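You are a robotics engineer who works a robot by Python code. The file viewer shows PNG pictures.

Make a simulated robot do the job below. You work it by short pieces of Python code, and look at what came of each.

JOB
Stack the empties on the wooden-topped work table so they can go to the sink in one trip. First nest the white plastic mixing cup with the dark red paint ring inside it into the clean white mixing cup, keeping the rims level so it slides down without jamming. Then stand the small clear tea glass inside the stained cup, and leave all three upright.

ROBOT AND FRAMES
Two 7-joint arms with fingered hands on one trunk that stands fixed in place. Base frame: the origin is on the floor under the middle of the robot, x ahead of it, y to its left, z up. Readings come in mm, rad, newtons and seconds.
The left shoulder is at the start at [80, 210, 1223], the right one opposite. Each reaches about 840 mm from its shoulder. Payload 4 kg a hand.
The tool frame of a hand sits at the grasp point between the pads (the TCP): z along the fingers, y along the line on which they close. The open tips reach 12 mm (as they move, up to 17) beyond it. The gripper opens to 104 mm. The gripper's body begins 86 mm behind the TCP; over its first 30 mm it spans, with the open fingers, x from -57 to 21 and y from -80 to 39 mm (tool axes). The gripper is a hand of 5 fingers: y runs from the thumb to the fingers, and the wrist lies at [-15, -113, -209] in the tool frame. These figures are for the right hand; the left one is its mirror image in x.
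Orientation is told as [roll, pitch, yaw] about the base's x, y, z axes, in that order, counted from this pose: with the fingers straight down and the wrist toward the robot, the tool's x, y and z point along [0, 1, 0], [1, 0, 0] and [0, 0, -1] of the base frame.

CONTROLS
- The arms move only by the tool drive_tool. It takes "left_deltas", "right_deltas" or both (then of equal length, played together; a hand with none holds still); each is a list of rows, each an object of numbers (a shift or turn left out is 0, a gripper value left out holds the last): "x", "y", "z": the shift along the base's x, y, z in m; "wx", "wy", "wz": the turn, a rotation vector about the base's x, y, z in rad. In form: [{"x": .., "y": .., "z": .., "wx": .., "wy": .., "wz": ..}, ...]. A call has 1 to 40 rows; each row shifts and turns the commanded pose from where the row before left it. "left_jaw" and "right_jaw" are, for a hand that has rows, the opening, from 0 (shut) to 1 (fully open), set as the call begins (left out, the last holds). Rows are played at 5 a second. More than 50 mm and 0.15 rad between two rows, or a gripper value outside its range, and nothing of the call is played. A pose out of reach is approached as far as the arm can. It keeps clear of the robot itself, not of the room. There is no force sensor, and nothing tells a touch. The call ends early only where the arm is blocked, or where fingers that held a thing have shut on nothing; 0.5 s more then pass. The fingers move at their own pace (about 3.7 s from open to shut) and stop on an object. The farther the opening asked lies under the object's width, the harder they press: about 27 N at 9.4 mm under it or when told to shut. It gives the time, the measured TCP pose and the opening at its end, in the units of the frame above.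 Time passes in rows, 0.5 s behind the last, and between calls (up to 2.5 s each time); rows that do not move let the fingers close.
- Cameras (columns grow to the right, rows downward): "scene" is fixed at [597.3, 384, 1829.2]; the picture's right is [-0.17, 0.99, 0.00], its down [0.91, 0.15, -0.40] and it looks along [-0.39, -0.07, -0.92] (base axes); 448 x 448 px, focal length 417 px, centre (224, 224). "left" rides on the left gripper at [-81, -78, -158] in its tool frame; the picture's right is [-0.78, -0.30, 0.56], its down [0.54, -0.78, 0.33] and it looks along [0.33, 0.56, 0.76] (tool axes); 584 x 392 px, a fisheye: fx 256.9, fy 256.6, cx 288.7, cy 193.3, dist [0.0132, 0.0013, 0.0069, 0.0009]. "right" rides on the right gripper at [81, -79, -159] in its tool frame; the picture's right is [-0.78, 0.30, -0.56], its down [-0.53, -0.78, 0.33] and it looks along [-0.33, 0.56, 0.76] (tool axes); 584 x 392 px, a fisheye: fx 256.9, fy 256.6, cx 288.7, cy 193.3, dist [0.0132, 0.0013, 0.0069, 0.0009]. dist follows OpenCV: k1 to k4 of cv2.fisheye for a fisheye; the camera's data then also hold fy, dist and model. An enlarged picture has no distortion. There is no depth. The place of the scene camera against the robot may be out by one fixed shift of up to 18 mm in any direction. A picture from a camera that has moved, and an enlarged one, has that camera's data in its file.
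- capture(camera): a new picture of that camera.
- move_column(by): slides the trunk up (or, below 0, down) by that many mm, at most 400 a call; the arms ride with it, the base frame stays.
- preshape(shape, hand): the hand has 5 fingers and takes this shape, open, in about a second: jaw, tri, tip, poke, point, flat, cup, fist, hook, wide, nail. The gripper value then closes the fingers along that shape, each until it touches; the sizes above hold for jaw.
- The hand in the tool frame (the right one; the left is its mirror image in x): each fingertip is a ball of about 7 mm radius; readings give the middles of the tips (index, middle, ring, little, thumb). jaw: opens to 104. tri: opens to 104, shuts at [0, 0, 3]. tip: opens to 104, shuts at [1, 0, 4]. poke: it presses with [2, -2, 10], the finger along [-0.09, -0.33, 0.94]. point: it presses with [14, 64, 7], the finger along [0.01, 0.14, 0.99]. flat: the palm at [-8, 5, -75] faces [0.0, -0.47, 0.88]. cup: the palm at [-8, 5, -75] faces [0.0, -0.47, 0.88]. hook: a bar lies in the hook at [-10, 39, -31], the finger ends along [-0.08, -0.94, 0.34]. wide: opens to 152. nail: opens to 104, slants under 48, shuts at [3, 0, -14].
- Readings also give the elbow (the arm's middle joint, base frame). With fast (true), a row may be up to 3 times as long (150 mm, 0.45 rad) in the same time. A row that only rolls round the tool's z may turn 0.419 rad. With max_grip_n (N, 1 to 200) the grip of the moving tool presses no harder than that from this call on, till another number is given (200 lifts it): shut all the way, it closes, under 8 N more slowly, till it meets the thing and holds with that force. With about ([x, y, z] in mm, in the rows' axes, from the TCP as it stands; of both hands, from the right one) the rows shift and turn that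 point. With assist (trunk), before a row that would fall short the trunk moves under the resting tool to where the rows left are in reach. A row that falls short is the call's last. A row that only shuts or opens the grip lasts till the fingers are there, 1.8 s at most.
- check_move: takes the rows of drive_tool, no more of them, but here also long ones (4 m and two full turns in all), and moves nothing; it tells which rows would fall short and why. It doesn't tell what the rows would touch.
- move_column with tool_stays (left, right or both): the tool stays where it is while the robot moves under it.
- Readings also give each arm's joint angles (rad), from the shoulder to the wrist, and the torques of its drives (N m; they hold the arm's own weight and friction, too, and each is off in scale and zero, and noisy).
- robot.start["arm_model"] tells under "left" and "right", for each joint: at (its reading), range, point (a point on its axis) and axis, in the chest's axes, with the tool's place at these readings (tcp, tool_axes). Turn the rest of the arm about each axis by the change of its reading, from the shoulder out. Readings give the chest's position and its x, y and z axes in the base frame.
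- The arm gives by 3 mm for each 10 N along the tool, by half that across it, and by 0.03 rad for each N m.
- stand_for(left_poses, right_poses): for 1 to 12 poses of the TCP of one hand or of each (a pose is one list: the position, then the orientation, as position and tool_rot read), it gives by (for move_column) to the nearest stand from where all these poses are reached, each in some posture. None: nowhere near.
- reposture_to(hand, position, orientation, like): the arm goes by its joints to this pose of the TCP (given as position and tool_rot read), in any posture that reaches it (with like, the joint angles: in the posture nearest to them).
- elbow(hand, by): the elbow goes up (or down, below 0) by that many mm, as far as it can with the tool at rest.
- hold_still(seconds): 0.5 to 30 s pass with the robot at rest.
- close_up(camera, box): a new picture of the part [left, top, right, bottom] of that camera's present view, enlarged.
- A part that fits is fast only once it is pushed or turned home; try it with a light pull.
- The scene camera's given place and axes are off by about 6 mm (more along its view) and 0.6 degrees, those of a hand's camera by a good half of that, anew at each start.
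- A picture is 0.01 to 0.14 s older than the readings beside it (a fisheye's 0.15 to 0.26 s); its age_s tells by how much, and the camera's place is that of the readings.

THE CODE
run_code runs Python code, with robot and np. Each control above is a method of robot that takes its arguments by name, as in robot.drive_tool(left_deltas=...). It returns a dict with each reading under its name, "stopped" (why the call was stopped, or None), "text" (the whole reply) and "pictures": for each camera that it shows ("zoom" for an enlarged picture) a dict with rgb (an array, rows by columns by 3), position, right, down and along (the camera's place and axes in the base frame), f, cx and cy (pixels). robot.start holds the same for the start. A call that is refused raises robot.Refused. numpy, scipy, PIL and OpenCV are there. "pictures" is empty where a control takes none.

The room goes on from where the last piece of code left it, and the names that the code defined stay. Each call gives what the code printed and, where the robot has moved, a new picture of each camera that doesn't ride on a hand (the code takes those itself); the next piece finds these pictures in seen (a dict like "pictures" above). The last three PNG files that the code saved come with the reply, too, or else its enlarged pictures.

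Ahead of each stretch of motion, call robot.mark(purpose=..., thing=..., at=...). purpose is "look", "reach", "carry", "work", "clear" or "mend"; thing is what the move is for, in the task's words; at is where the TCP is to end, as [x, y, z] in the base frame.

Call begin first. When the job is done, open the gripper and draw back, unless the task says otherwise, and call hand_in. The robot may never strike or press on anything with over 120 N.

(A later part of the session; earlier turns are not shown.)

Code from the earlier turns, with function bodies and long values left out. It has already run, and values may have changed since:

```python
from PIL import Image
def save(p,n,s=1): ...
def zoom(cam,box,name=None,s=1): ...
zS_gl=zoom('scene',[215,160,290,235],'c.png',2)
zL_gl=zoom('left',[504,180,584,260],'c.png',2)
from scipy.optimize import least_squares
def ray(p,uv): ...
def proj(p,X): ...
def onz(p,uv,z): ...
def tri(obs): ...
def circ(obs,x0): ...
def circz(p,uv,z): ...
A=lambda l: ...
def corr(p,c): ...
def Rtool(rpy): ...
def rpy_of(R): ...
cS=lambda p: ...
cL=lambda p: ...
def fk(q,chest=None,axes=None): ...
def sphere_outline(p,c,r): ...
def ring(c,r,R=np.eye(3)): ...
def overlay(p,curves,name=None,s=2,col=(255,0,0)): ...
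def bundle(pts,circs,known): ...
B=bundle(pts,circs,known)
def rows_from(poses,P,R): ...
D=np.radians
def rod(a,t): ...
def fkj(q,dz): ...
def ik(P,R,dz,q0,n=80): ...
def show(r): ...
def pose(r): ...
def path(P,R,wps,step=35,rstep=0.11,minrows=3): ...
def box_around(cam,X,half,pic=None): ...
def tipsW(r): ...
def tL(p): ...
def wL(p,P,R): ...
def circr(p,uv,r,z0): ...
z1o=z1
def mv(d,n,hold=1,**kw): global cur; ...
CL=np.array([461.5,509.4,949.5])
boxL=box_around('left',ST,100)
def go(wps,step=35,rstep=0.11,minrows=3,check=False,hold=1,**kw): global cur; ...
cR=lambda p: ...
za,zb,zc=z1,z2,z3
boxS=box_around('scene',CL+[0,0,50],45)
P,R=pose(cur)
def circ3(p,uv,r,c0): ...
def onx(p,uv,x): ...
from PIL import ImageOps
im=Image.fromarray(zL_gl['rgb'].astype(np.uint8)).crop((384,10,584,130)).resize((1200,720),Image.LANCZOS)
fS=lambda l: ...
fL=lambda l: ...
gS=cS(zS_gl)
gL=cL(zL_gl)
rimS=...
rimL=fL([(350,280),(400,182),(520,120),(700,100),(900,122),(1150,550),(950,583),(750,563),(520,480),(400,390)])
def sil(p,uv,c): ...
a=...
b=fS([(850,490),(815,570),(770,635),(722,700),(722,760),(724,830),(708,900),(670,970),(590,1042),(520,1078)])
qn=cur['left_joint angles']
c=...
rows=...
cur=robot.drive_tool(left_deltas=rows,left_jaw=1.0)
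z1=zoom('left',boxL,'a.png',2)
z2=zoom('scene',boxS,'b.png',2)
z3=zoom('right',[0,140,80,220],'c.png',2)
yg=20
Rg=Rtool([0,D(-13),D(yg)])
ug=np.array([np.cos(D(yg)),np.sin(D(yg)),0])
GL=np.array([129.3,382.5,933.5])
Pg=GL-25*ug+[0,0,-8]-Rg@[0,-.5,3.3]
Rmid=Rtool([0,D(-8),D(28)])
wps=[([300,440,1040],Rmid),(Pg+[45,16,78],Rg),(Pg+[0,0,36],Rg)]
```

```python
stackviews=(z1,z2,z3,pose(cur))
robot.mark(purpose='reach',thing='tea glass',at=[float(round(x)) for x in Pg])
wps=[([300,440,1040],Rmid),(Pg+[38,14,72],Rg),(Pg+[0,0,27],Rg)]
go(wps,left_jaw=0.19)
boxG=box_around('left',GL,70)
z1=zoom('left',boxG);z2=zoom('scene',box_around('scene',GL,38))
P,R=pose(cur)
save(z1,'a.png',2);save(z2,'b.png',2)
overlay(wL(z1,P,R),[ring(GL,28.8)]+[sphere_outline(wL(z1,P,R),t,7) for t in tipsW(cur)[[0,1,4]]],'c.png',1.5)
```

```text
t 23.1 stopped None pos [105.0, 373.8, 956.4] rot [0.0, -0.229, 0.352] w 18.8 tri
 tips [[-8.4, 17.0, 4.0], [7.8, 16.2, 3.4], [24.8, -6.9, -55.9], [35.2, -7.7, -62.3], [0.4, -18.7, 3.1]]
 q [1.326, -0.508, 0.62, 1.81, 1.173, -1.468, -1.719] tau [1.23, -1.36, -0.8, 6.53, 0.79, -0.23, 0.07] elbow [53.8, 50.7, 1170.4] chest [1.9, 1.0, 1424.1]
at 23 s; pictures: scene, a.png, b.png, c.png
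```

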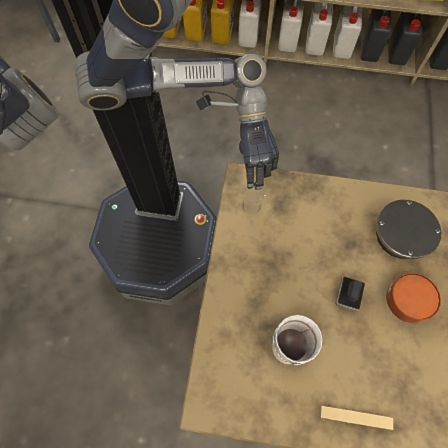

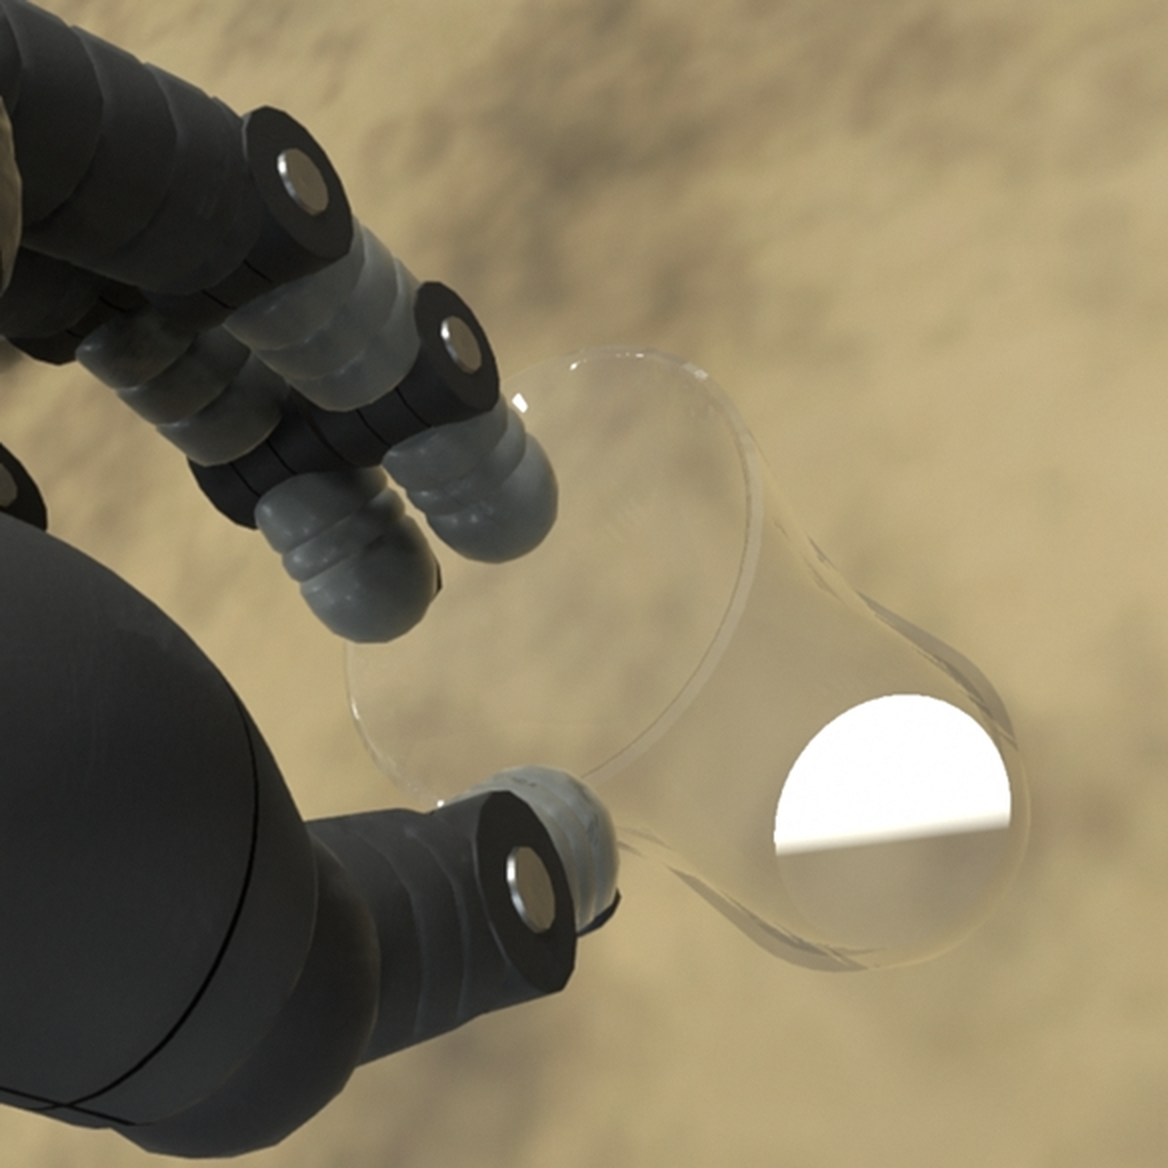

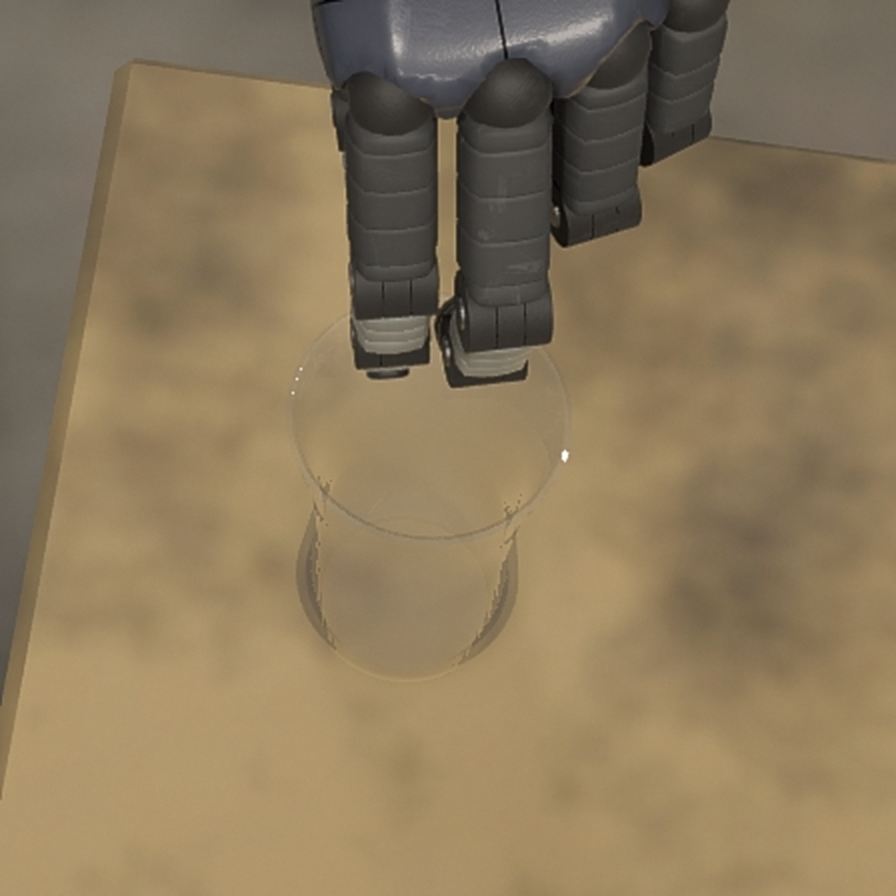

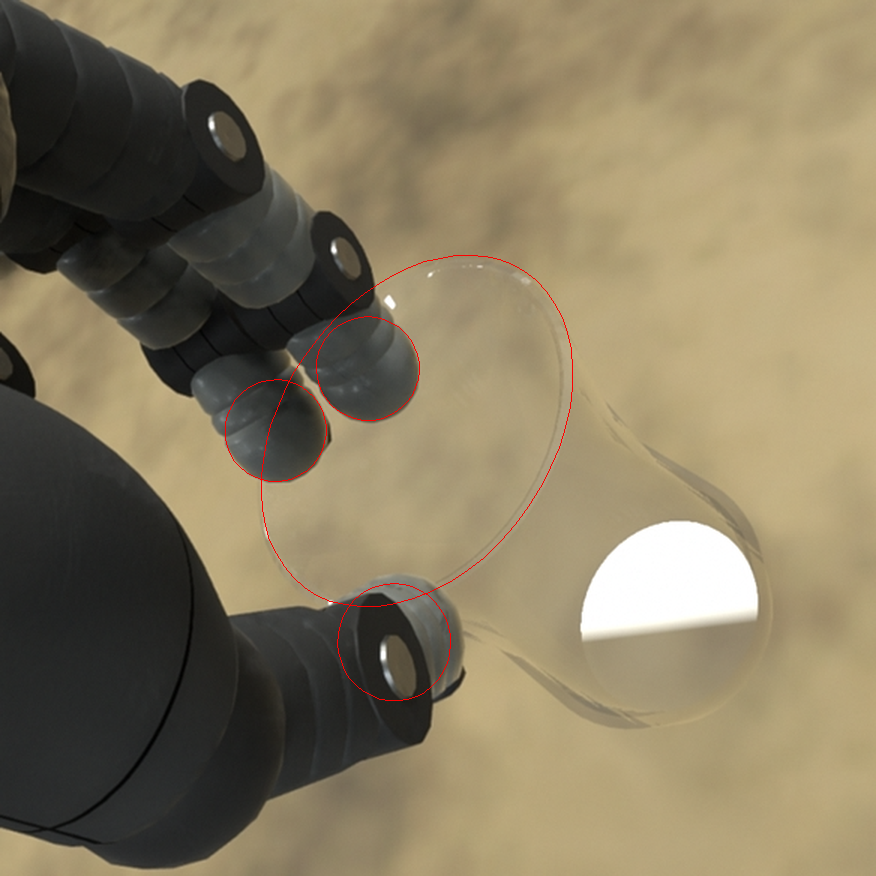

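```python
print('pip',onx(tL(z1),A((305,182)),-18),'dip',onx(tL(z1),A((464,345)),-16.5),'thip',onx(tL(z1),A((534,889)),-10.5),onx(tL(z1),A((534,889)),-11.5))
print('thumb mcp guess',onx(tL(z1),A((265,965)),-1))
rimG=A([(505,380),(560,357),(625,345),(690,362),(735,410),(762,490),(748,610),(700,697),(630,765),(345,670),(358,735),(400,785)])
print(circz(wL(z1,P,R),rimG,933.5),circr(wL(z1,P,R),rimG,28.8,933))
flG=A([(775,838),(790,775),(835,720),(905,694),(970,716),(1005,770),(1010,815)])
print([ (z,circz(wL(z1,P,R),flG,z)) for z in (851,853,855)])
zs=zoom('scene',[261,304,335,378],'b.png',2);zr=zoom('right',[0,140,80,220],'c.png',2)
```

```text
pip [[-18.   34.  -31.4]] dip [[-16.5  25.8  -7.5]] thip [[-10.5 -29.5 -17.9]] [[-11.5 -30.1 -19.8]]
thumb mcp guess [[ -1.  -33.6 -42.2]]
(array([128.4, 382.6,  29. ]), np.float64(0.28)) (array([127.6, 381.6, 934.7]), np.float64(0.28))
[(851, (array([128.7, 382.7,  18. ]), np.float64(0.06))), (853, (array([127.8, 381.6,  17.9]), np.float64(0.06))), (855, (array([127. , 380.6,  17.7]), np.float64(0.06)))]
at 23 s; pictures: b.png, c.png
```

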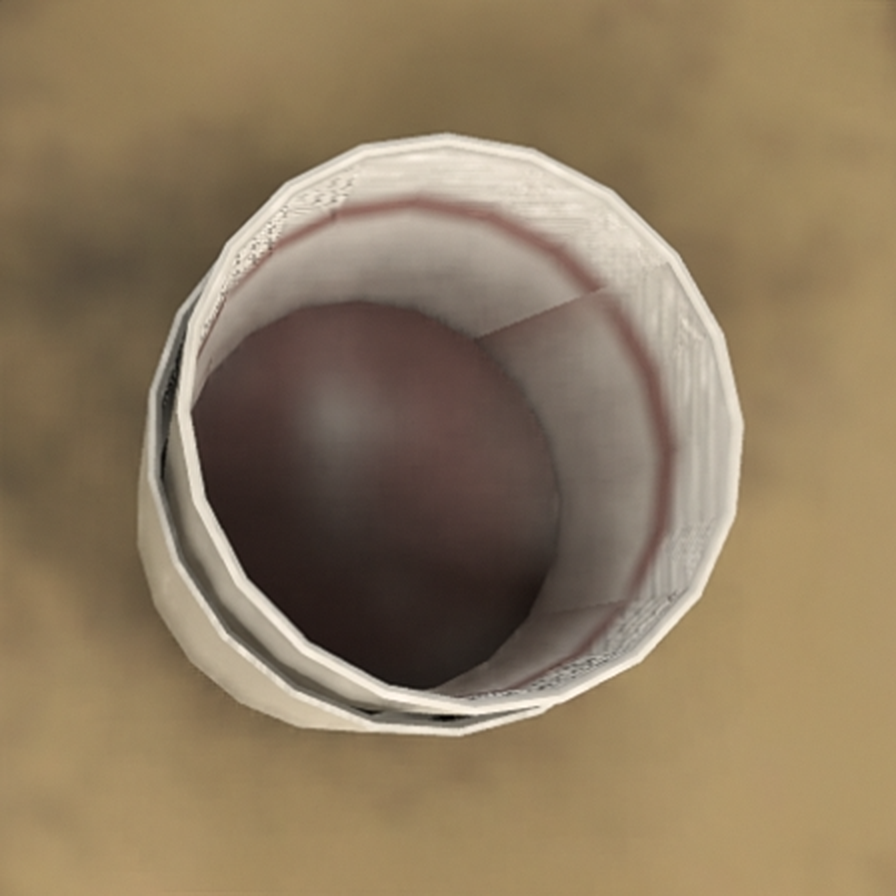

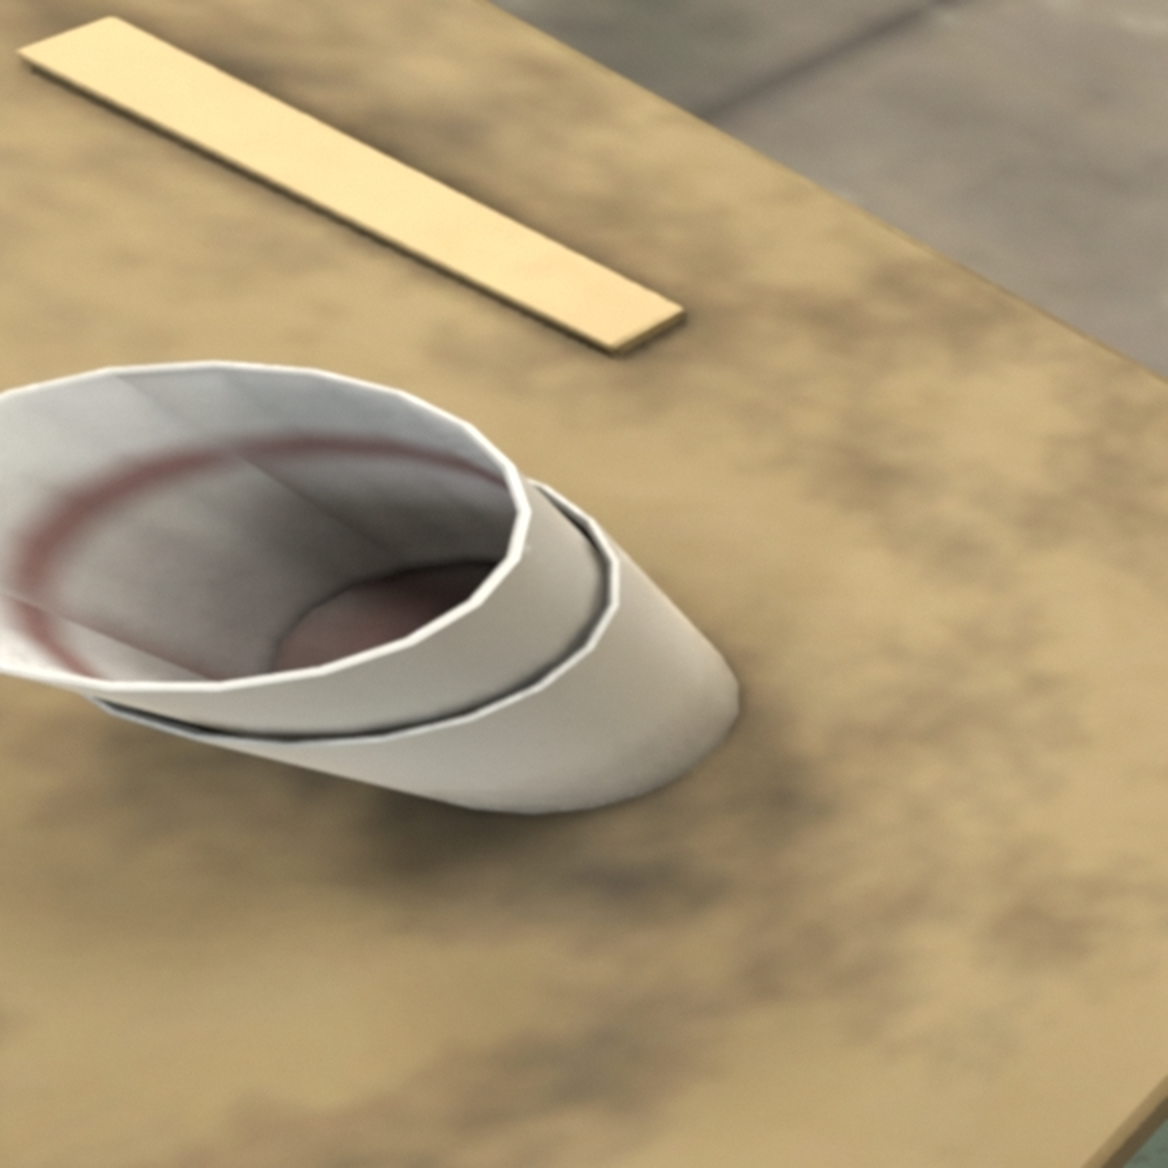

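```python
Rg=Rtool([0,D(-10),D(yg)]);Pg=np.array([104.4,373.8,929.8])
go([(Pg,Rg)],step=15,hold=0)
cur=robot.drive_tool(left_deltas=[dict(x=0)]*2,left_jaw=0.0,max_grip_n=15);show(cur)
z1=zoom('left',boxG,'a.png',2);z2=zoom('scene',box_around('scene',GL,38),'b.png',2)
```

```text
t 24.3 stopped None pos [106.1, 373.1, 929.5] rot [0.001, -0.176, 0.35] w 18.8 tri
 tips [[-8.4, 17.0, 4.0], [7.8, 16.2, 3.4], [24.8, -6.9, -55.9], [35.2, -7.7, -62.3], [0.4, -18.7, 3.1]]
 q [1.332, -0.496, 0.569, 1.754, 1.107, -1.401, -1.737] tau [1.32, -1.07, -0.12, 6.59, 0.77, -0.42, 0.0] elbow [54.2, 54.1, 1167.1] chest [1.9, 1.1, 1423.7]
t 26.0 stopped None pos [106.3, 373.0, 929.8] rot [0.001, -0.178, 0.35] w 2.5 tri
 tips [[-8.0, 6.4, 4.3], [9.3, 6.9, 3.0], [24.5, -7.6, -62.3], [36.3, -8.7, -67.4], [-0.5, -7.3, 2.4]]
 q [1.332, -0.496, 0.571, 1.754, 1.108, -1.401, -1.737] tau [1.11, -0.57, -0.2, 6.34, 0.88, -0.28, 0.01] elbow [54.2, 54.1, 1167.1] chest [2.0, 1.0, 1423.8]
at 26 s; pictures: scene, a.png, b.png
```

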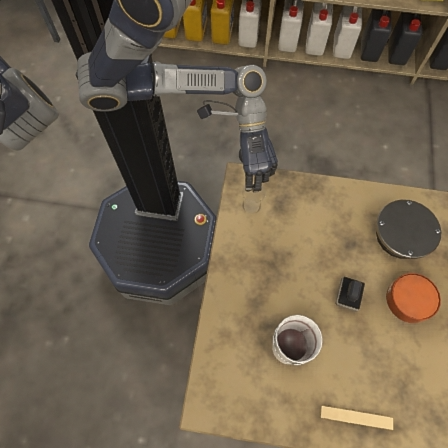

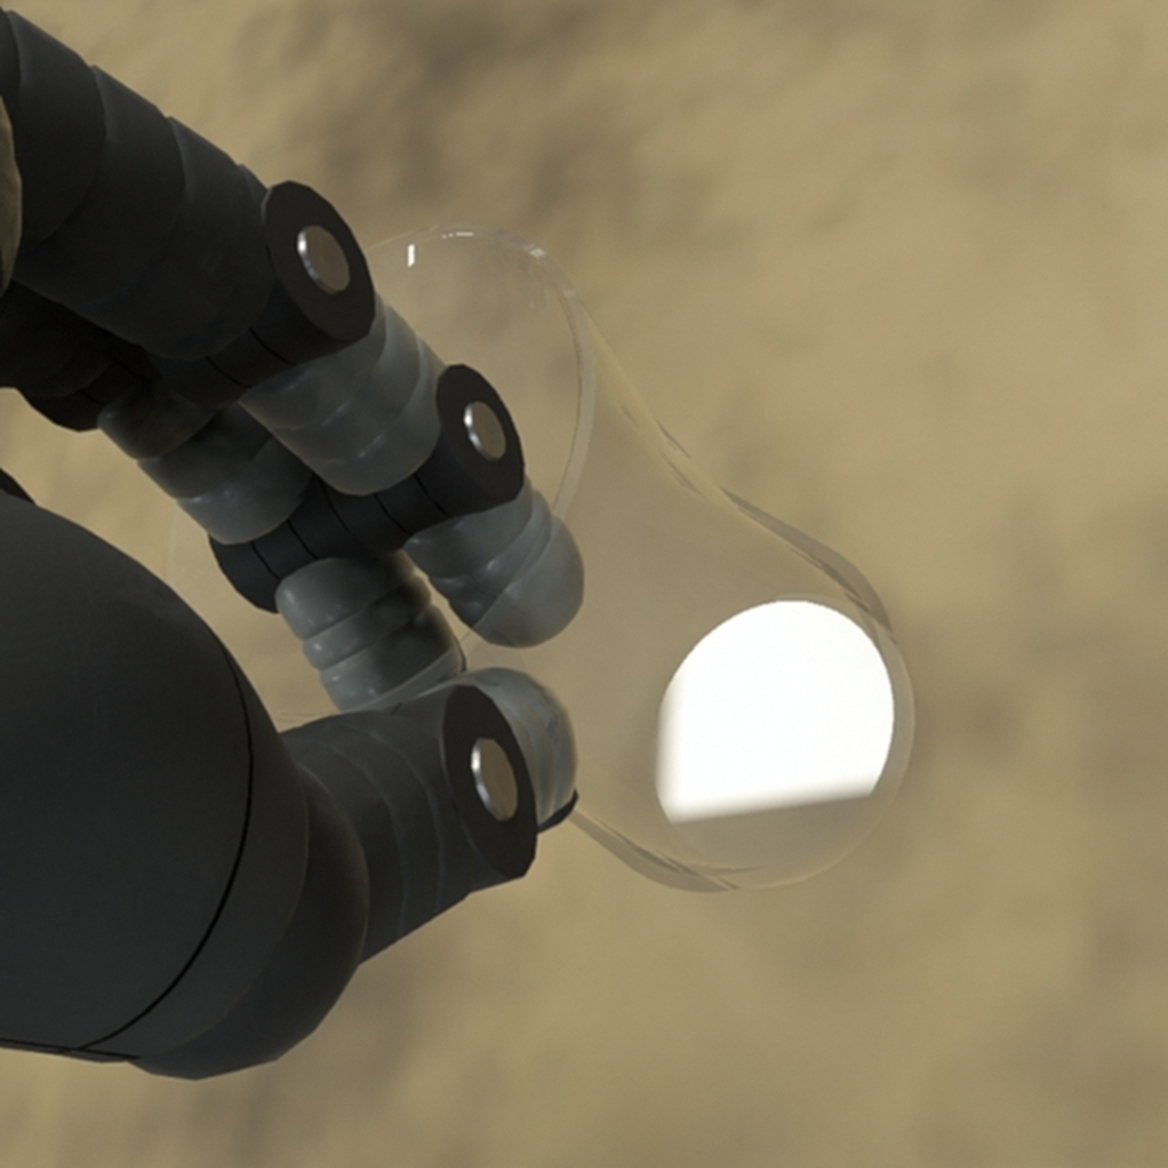

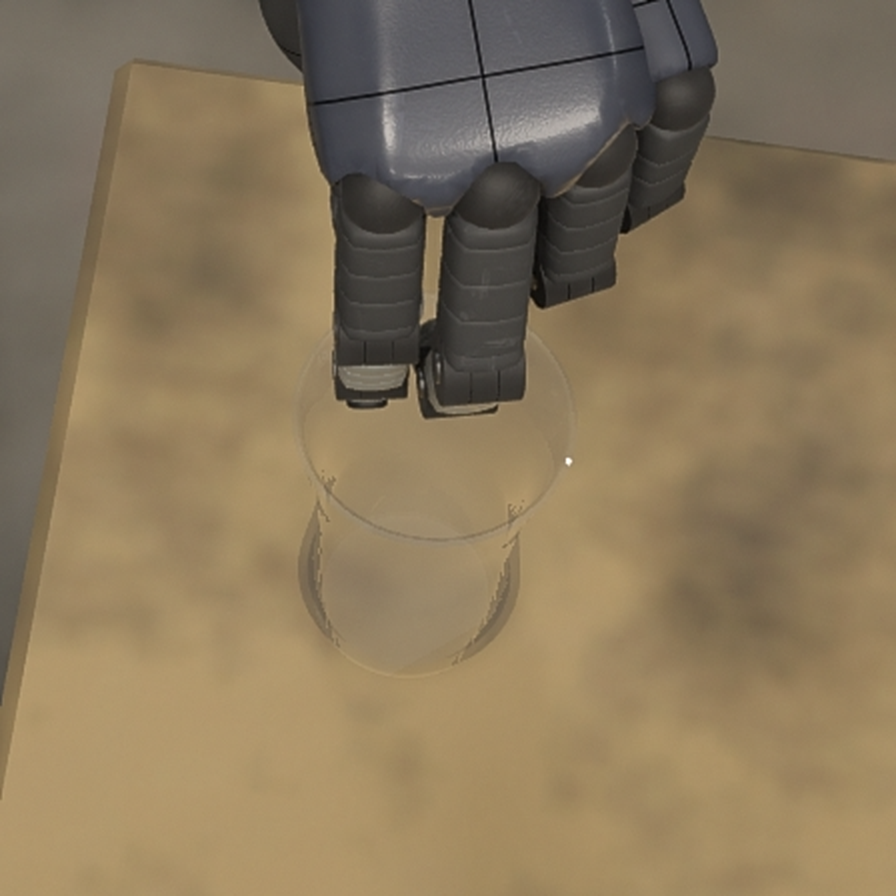

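```python
zg0=z1
robot.mark(purpose='carry',thing='tea glass',at=[448,502,983])
mv([2,1,16],3)
z1=zoom('left',boxG,'a.png',2);z2=zoom('scene',box_around('scene',GL,38),'b.png',2)
```

```text
t 27.2 stopped None pos [106.9, 374.0, 945.7] rot [0.001, -0.176, 0.35] w 2.2 tri
 tips [[-8.4, 7.6, 4.3], [9.3, 6.9, 3.0], [24.6, -4.9, -66.3], [36.6, -5.6, -70.6], [-0.5, -7.3, 2.4]]
 q [1.33, -0.508, 0.578, 1.813, 1.108, -1.428, -1.695] tau [1.19, -0.68, -0.07, 6.56, 0.99, -0.34, 0.04] elbow [51.9, 50.7, 1171.4] chest [2.0, 1.2, 1423.8]
at 27 s; pictures: scene, a.png, b.png
```

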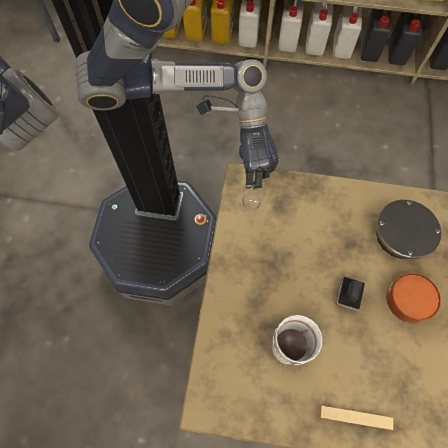

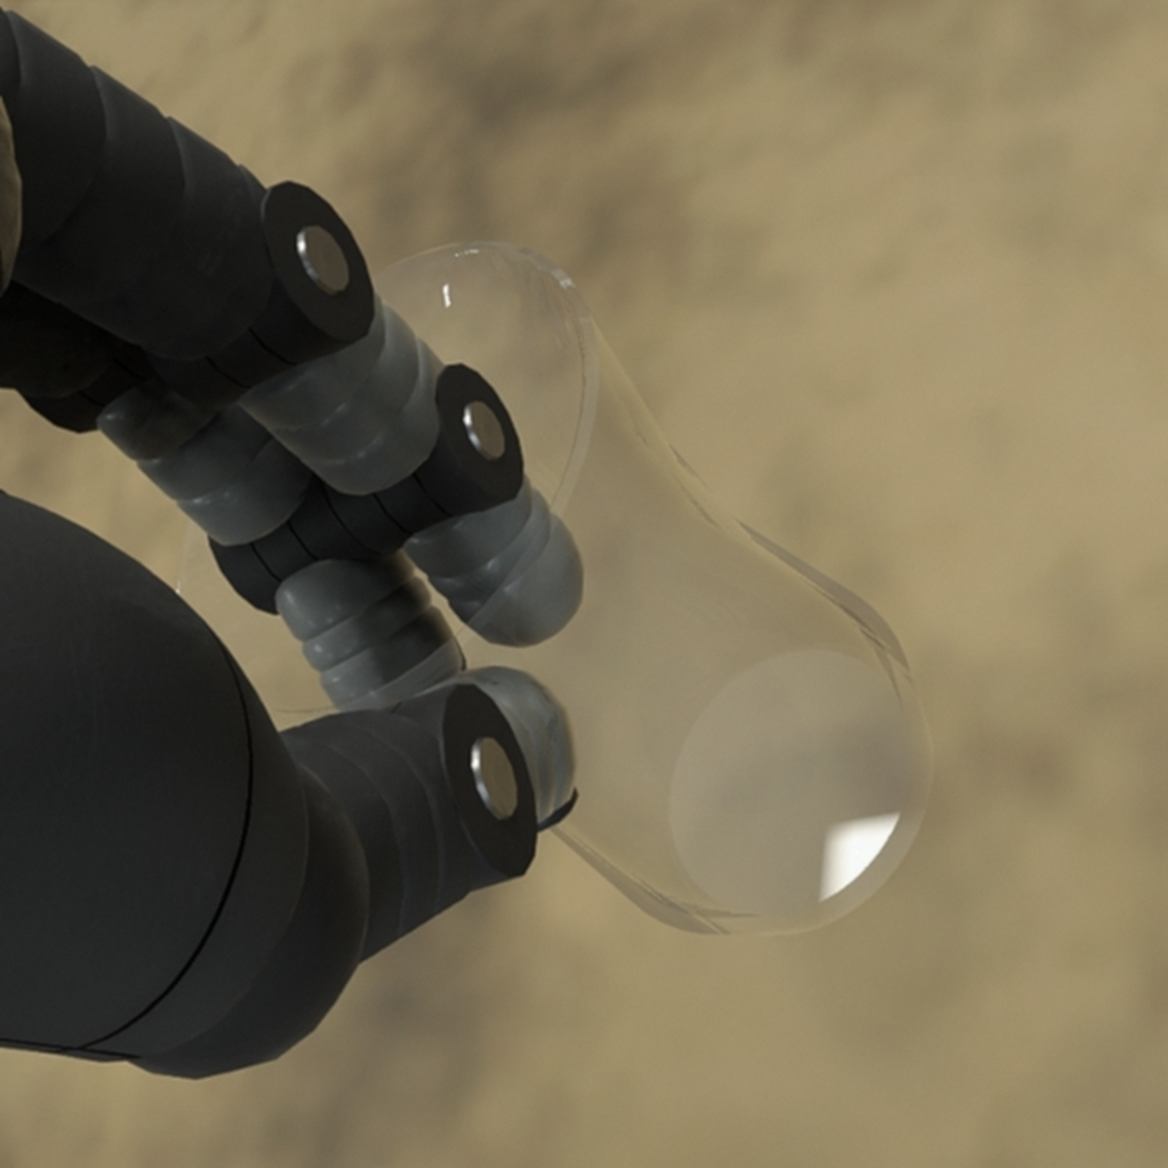

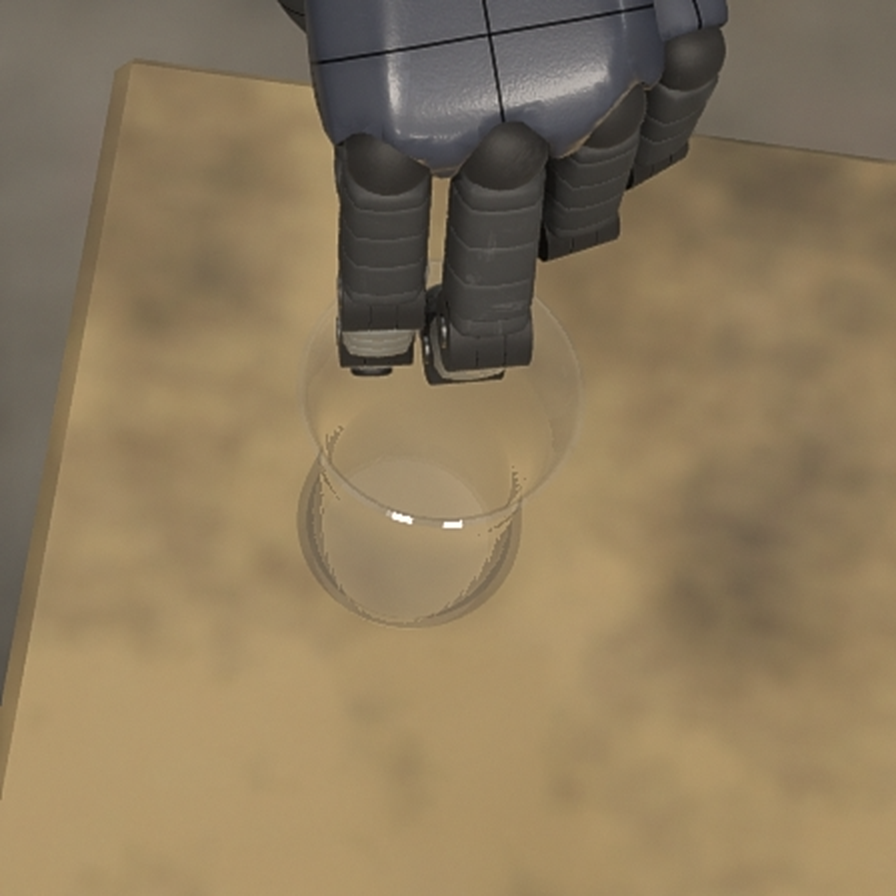

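```python
def fitglass(obs,x0):
    # x: rim centre (3), tilt (2); obs: (picture, uv, depth under rim, radius)
    def ax(x):
        n=np.array([x[3],x[4],1]);return n/np.linalg.norm(n)
    def f(x):
        n=ax(x);r=[]
        for p,uv,h,rad in obs:
            c=x[:3]-h*n;dd=ray(p,uv);t=((c-p['position'])@n)/(dd@n)
            r.append(np.linalg.norm(p['position']+dd*t[:,None]-c,axis=1)-rad)
        return np.concatenate(r)
    s=least_squares(f,[*x0,0,0],x_scale=[1,1,1,.02,.02]);return s.x[:3],ax(s.x),np.std(s.fun)
P,R=pose(cur)
rimT=A([(380,275),(430,249),(485,240),(545,257),(582,295),(599,360),(590,440),(565,510),(178,590),(190,530)])
flT=A([(669,810),(683,745),(730,682),(810,649),(875,673),(908,730),(911,770),(898,822),(865,868),(822,900),(760,915),(700,888)])
rimS2=A([(325,312),(301,385),(318,455),(370,508),(445,528),(520,505),(568,455),(583,395),(565,330),(540,297)])
c,n,e=fitglass([(wL(z1,P,R),rimT,0,28.9),(wL(z1,P,R),flT,82.5,18),(cS(z2),rimS2,0,28.9)],[131,383,947])
print(c.round(1),n.round(3),np.degrees(np.arccos(n[2])),e,'tool',((c-P)@R).round(1),(n@R).round(3))
c,n,e=fitglass([(wL(z1,P,R),rimT,0,28.9),(wL(z1,P,R),flT,82.5,18)],[131,383,947])
print(c.round(1),n.round(3),np.degrees(np.arccos(n[2])),e,'tool',((c-P)@R).round(1),(n@R).round(3))
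for t in tipsW(cur)[[0,1,4]]: print('depth',(-(t-c)@n).round(1),'r',np.linalg.norm(np.cross(t-c,n)).round(1))
print('thip',onx(tL(z1),A((497,778)),-10.5),onx(tL(z1),A((497,778)),-11.3))
top=A([(447,132),(534,148),(614,190),(679,254),(724,334),(744,425),(736,515),(701,597),(641,661),(563,702),(473,714),(382,699),(298,654),(231,586),(189,502),(177,411),(191,322),(228,243),(284,183),(360,145)])
topR=A([(110,367),(215,361),(318,369),(405,390),(474,423),(517,465),(530,512),(520,560),(480,606),(415,644),(328,673),(223,690),(105,691)])
print(circ([(cS(zs),top),(cR(zr),topR)],[461,509,992,45]),circz(cS(zs),top,991.5))
q1,_,_,(Pq,Rq)=stackviews
print(circr(wL(q1,Pq,Rq),A([(722,327),(792,337),(854,371),(904,430),(935,510),(940,604),(919,698),(871,780),(801,838),(655,340),(592,376),(539,429),(501,495),(482,573)]),45.1,992))
```

```text
[130.5 384.6 948.1] [0.097 0.031 0.995] 5.836718687195373 0.4332906208923885 tool [ 1.8 25.8  2.2] [-0.003  0.274 -0.962]
[130.5 385.5 947.5] [0.094 0.037 0.995] 5.768657811507348 0.20801580592389662 tool [ 2.7 26.   2.8] [ 0.003  0.273 -0.962]
depth 6.5 r 20.5
depth 5.4 r 19.5
depth 8.7 r 32.3
thip [[-10.5 -19.7 -18. ]] [[-11.3 -20.4 -19.5]]
(array([461.1, 509.4, 993.7,  45.2]), np.float64(0.24)) (array([460.7, 509.8,  45.3]), np.float64(0.24))
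(array([459.2, 510.3, 993.4]), np.float64(0.19))
at 27 s; pictures: none, as the robot has not moved
```

```python
gc=np.array([2.3,26,2.5]);gn=np.array([0,.274,-.962])
prof_z=np.arange(0,85,4.);prof_r=np.array([18.5,21.5,23.2,23.7,23.4,23,22.7,22.2,21.8,21.5,21.4,21.5,21.8,22.3,22.9,23.7,24.6,25.5,26.3,27.1,28,28.8])
def clearance(beta,gap,gc,gn,u=None):
    Rb=Rtool([0,D(beta),0]);c=(Rb@gc)[[0,2]];n=(Rb@gn)[[0,2]];t=np.array([n[1],-n[0]])
    G=np.vstack([c+np.outer(prof_z-84,n)+s*np.outer(prof_r,t) for s in(1,-1)])
    th=[]
    for a,b,ra,rb in (([0,-7.5,2.8],[0,-20,-18.7],8,10),([0,-20,-18.7],[0,-31,-47],10,11.5)):
        for k in np.linspace(0,1,15):
            p=(Rb@(np.array(a)*(1-k)+np.array(b)*k))[[0,2]];r=ra*(1-k)+rb*k;an=np.linspace(0,6.28,60);th.append(p+r*np.c_[np.cos(an),np.sin(an)])
    th=np.vstack(th);zt=-97.5+gap-G[:,1].min();G[:,1]+=zt;th[:,1]+=zt
    rad=lambda z:42.8+0.09*z
    th=th[th[:,1]<=0];G=G[G[:,1]<=0]
    far=(rad(G[:,1])-G[:,0]).min();nearG=(rad(G[:,1])+G[:,0]).min();nearT=(rad(th[:,1])+th[:,0]).min() if len(th) else 99
    if u is None: u=(far-min(nearG,nearT))/2
    piv=G[G[:,1].argmin(),0]+u
    return dict(alpha=round(np.degrees(np.arcsin(n[0])),1),tcp_z=round(zt,1),u=round(u,1),far=round(far-u,1),belly=round(nearG+u,1),thumb=round(nearT+u,1),final=round(piv-18.5,1))
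for b in (-10,-6,-4,-2,0,2):
    for g in (0,3): print(b,g,{k:float(v) for k,v in clearance(b,g,gc,gn).items()})
SC=np.array([460.7,509.8,993.]);yp=30;up=np.array([np.cos(D(yp)),np.sin(D(yp)),0]);vp=np.array([-up[1],up[0],0])
Rp=Rtool([0,D(-3),D(yp)])
Pp=SC-13*up-2.3*vp+[0,0,97]
wps=[(P+[18,6,55],R),([225,412,1082],Rtool([0,D(-8),D(23)])),([340,458,1108],Rtool([0,D(-5),D(27)])),(Pp+[-22,-9,12],Rp),(Pp,Rp)]
go(wps,step=28,check=True)
```

```text
-10 0 {'alpha': 5.9, 'tcp_z': -14.1, 'u': -10.9, 'far': -2.4, 'belly': 19.4, 'thumb': -2.4, 'final': 6.4}
-10 3 {'alpha': 5.9, 'tcp_z': -11.1, 'u': -11.9, 'far': -1.0, 'belly': 18.6, 'thumb': -1.0, 'final': 5.4}
-6 0 {'alpha': 9.9, 'tcp_z': -11.8, 'u': -12.9, 'far': -0.3, 'belly': 12.7, 'thumb': -0.3, 'final': -1.5}
-6 3 {'alpha': 9.9, 'tcp_z': -8.8, 'u': -13.8, 'far': 0.9, 'belly': 12.0, 'thumb': 0.9, 'final': -2.4}
-4 0 {'alpha': 11.9, 'tcp_z': -10.8, 'u': -13.7, 'far': 0.6, 'belly': 9.6, 'thumb': 0.6, 'final': -5.3}
-4 3 {'alpha': 11.9, 'tcp_z': -7.8, 'u': -14.7, 'far': 1.9, 'belly': 8.8, 'thumb': 1.9, 'final': -6.3}
-2 0 {'alpha': 13.9, 'tcp_z': -9.9, 'u': -14.4, 'far': 1.5, 'belly': 6.5, 'thumb': 1.5, 'final': -9.1}
-2 3 {'alpha': 13.9, 'tcp_z': -6.9, 'u': -15.3, 'far': 2.7, 'belly': 5.8, 'thumb': 2.7, 'final': -10.0}
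0 0 {'alpha': 15.9, 'tcp_z': -9.1, 'u': -15.1, 'far': 2.4, 'belly': 3.5, 'thumb': 2.4, 'final': -12.8}
0 3 {'alpha': 15.9, 'tcp_z': -6.1, 'u': -15.6, 'far': 3.2, 'belly': 3.2, 'thumb': 3.9, 'final': -13.4}
2 0 {'alpha': 17.9, 'tcp_z': -8.5, 'u': -14.3, 'far': 2.0, 'belly': 2.0, 'thumb': 4.6, 'final': -15.2}
2 3 {'alpha': 17.9, 'tcp_z': -5.5, 'u': -14.3, 'far': 2.2, 'belly': 2.2, 'thumb': 6.5, 'final': -15.2}
20 every row is in reach
left fingertips at the last pose, as now bent (base frame): [[462.0, 499.0, 1086.0], [452.0, 512.0, 1087.0], [431.0, 519.0, 1155.0], [424.0, 529.0, 1159.0], [444.0, 498.0, 1087.0]]
[[ 108.  374.  953.]
 [ 112.  376.  967.]
 [ 118.  378.  987.]
 [ 130.  382. 1009.]
 [ 146.  387. 1029.]
 [ 167.  393. 1048.]
 [ 191.  401. 1065.]
 [ 214.  408. 1078.]
 [ 238.  417. 1087.]
 [ 262.  426. 1095.]
 [ 287.  436. 1101.]
 [ 313.  447. 1106.]
 [ 338.  457. 1108.]
 [ 364.  467. 1108.]
 [ 390.  477. 1106.]
 [ 416.  487. 1104.]
 [ 434.  494. 1101.]
 [ 445.  499. 1094.]
 [ 451.  501. 1090.]]
at 27 s; pictures: scene
```

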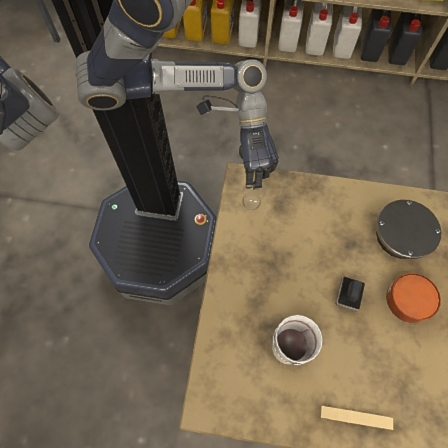

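```python
Rp=Rtool([0,D(-4),D(yp)])
Pp=SC-15*up-2.3*vp+[0,0,96]
wps=[(P+[18,6,55],R),([225,412,1082],Rtool([0,D(-8),D(23)])),([340,458,1110],Rtool([0,D(-6),D(27)])),(Pp+[-22,-9,14],Rp),(Pp,Rp)]
go(wps,step=28)
z1=zoom('left',boxG,'a.png',2);z2=zoom('scene',boxS,'b.png',2);z3=zoom('right',[0,130,80,210],'c.png',2)
```

```text
t 31.3 stopped None pos [448.3, 501.5, 1087.7] rot [-0.001, -0.067, 0.521] w 2.2 tri
 tips [[-8.4, 7.6, 4.3], [8.5, 6.2, 4.1], [24.6, -4.9, -66.3], [36.6, -5.6, -70.6], [-0.5, -7.3, 2.4]]
 q [0.841, 0.361, -0.094, 1.686, 0.183, -1.344, -0.195] tau [0.98, 9.12, -0.8, 7.04, 0.07, 0.8, 0.01] elbow [135.9, 278.1, 1135.4] chest [3.2, 2.5, 1422.9]
at 31 s; pictures: scene, a.png, b.png, c.png
```

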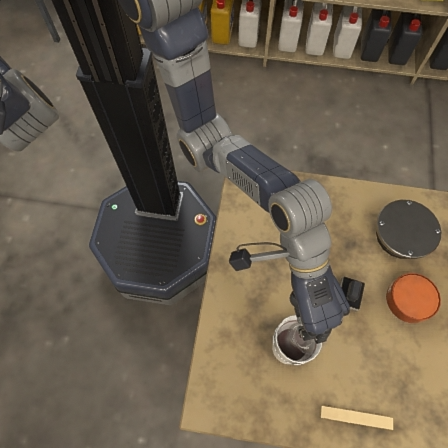

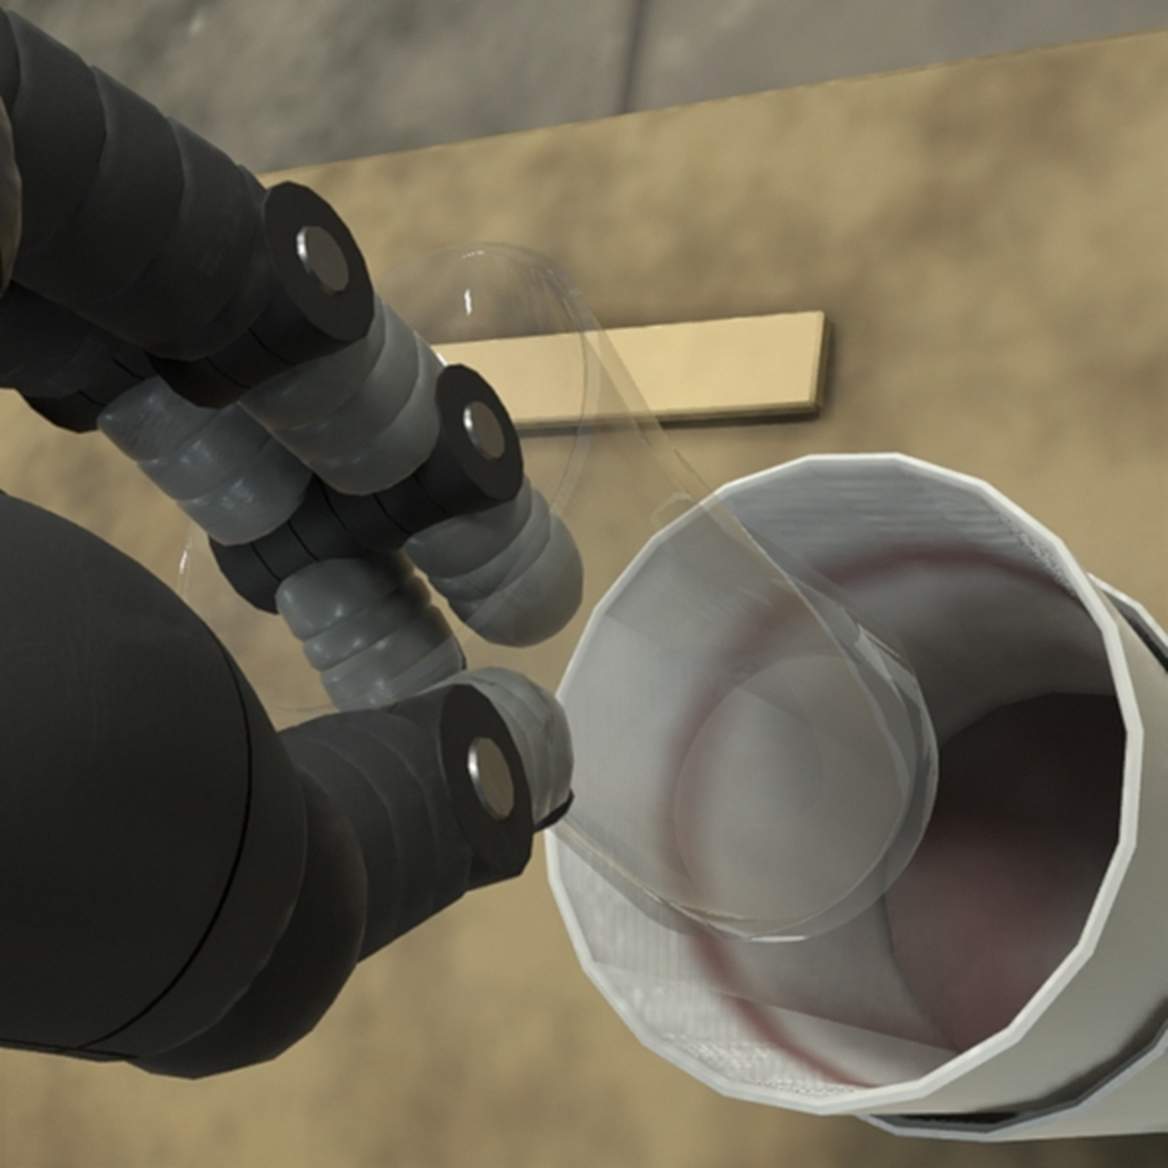

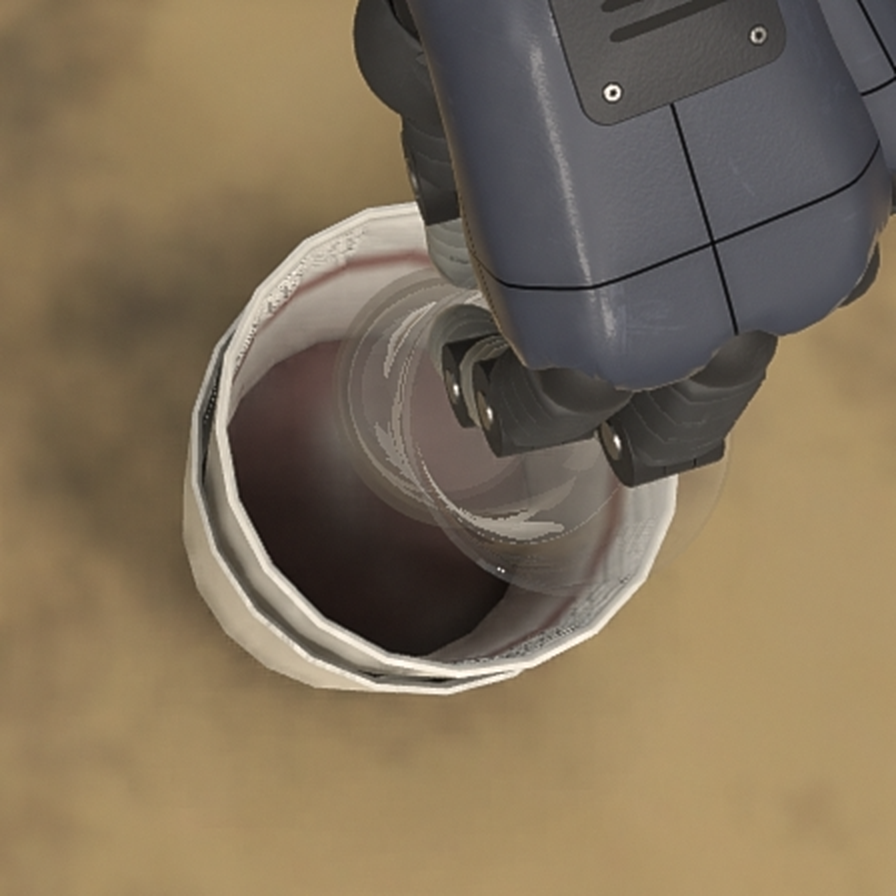

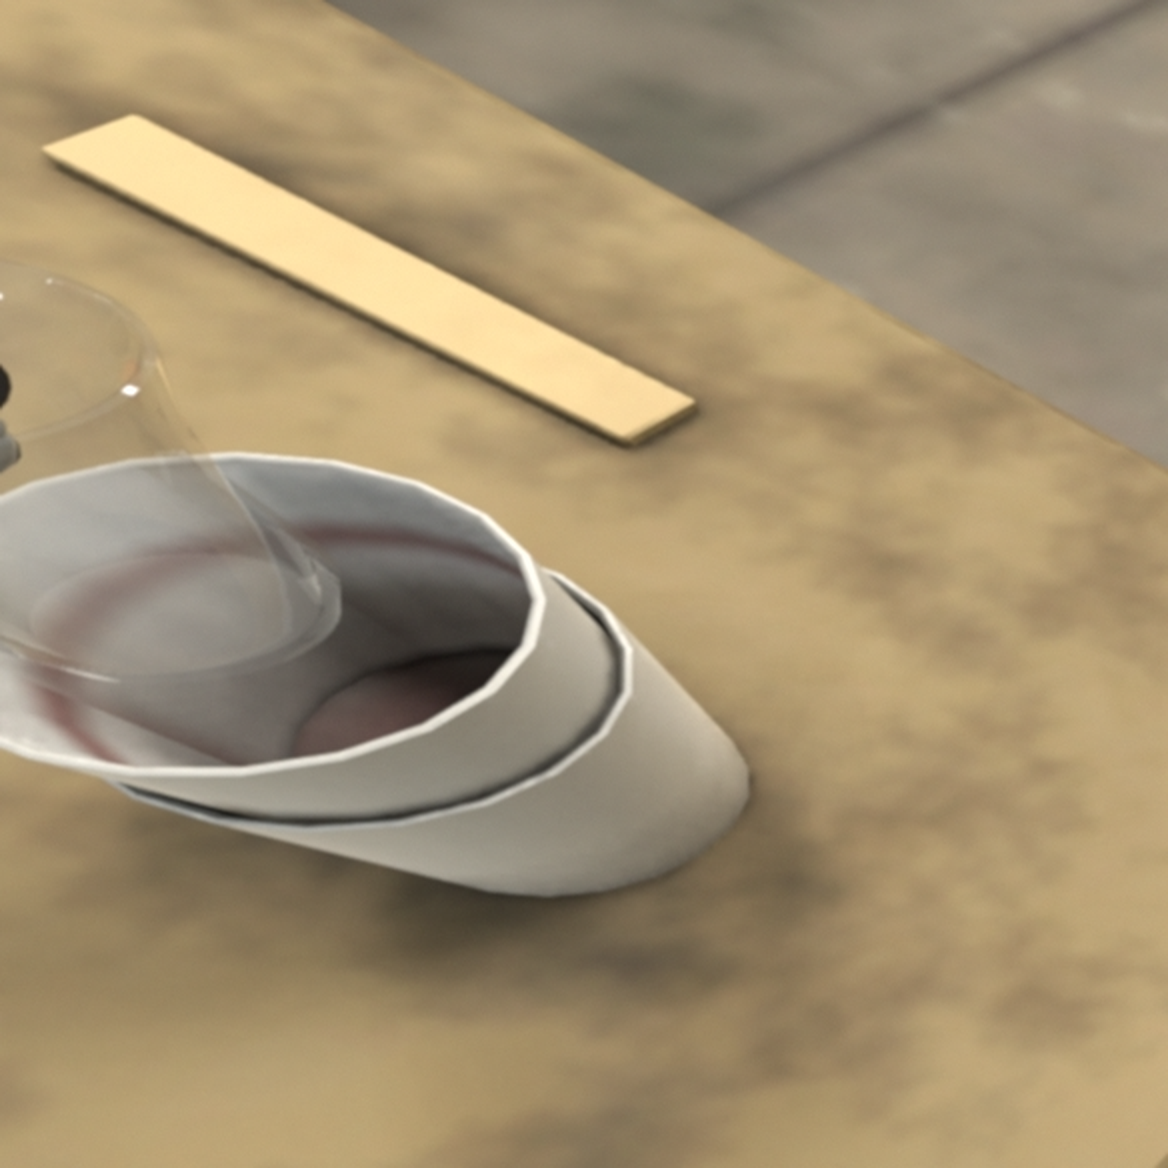

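```python
P,R=pose(cur)
cu=A([(808,454),(898,453),(984,479),(1060,536),(1116,620),(1142,727),(1135,843),(1093,955),(1021,1043),(925,1099),(821,1115),(720,1092),(638,1037),(578,962),(547,872),(552,692),(592,609),(652,536),(725,484)])
print('cup L',circr(wL(z1,P,R),cu,45.1,992),circz(wL(z1,P,R),cu,992.5))
rimT=A([(432,251),(487,242),(547,259),(585,297),(602,362),(592,440),(566,510),(179,590),(191,530)])
flT=A([(676,815),(689,750),(736,688),(815,655),(880,679),(914,736),(916,776),(903,828),(870,873),(827,906),(765,921),(706,894)])
rimS3=A([(402,420),(420,500),(470,560),(540,593),(600,596),(680,556),(718,505),(730,450),(420,340),(460,295)])
rimR3=A([(40,267),(110,295),(150,335),(150,375),(110,410),(40,435)])
for ob in ([],[(cS(z2),rimS3,0,28.9)],[(cS(z2),rimS3,0,28.9),(cR(z3),rimR3,0,28.9)]):
    c,n,e=fitglass([(wL(z1,P,R),rimT,0,28.9),(wL(z1,P,R),flT,82.5,18)]+ob,[470,515,1085])
    print(c.round(1),'lean',np.degrees([n@up,n@vp]).round(1),round(e,2),'tool',((c-P)@R).round(1),(n@R).round(3),'rel',((c-SC)@up).round(1),((c-SC)@vp).round(1))
print('tcp rel',(P-SC)@up,(P-SC)@vp)
print('scene only',circz(cS(z2),rimS3,1087))
```

```text
cup L (array([460.1, 511.4, 991.9]), np.float64(0.23)) (array([459.9, 511.1,  45. ]), np.float64(0.23))
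[ 469.3  516.2 1087. ] lean [12.4  0.4] 0.16 tool [ 2.3 25.5  2.4] [ 0.007  0.281 -0.96 ] rel 10.7 1.3
[ 470.5  516.1 1086.7] lean [13.  -0.2] 0.56 tool [ 1.6 26.4  2.8] [-0.003  0.292 -0.956] rel 11.6 0.5
[ 470.6  516.1 1087. ] lean [13.2 -0. ] 0.61 tool [ 1.6 26.5  2.4] [-0.001  0.295 -0.955] rel 11.7 0.5
tcp rel -14.888715006927026 -0.9880108514108634
scene only (array([472.2, 514.8,  28. ]), np.float64(0.2))
at 31 s; pictures: none, as the robot has not moved
```

```python
d=0.7*vp+[0,0,-101]
k=np.array([4,8,12,14,14,14,12,9,6,4,2.5,1.5]);k/=k.sum()
cur=robot.drive_tool(left_deltas=[dict(x=d[0]*a/1000,y=d[1]*a/1000,z=d[2]*a/1000) for a in k]+[dict(x=0)]);show(cur)
z1=zoom('left',boxG,'a.png',2);z2=zoom('scene',boxS,'b.png',2);z3=zoom('right',[0,140,80,220],'c.png',2)
```

```text
t 34.2 stopped None pos [449.3, 501.5, 987.5] rot [-0.001, -0.07, 0.523] w 2.2 tri
 tips [[-8.4, 7.6, 4.3], [8.5, 6.2, 4.1], [24.6, -4.9, -66.3], [36.6, -5.6, -70.6], [-0.5, -7.3, 2.4]]
 q [0.834, 0.236, -0.084, 1.48, 0.197, -1.018, -0.267] tau [1.01, 8.53, -0.88, 7.24, 0.14, 0.76, 0.07] elbow [110.3, 249.2, 1126.1] chest [3.0, 2.4, 1422.8]
at 34 s; pictures: scene, a.png, b.png, c.png
```

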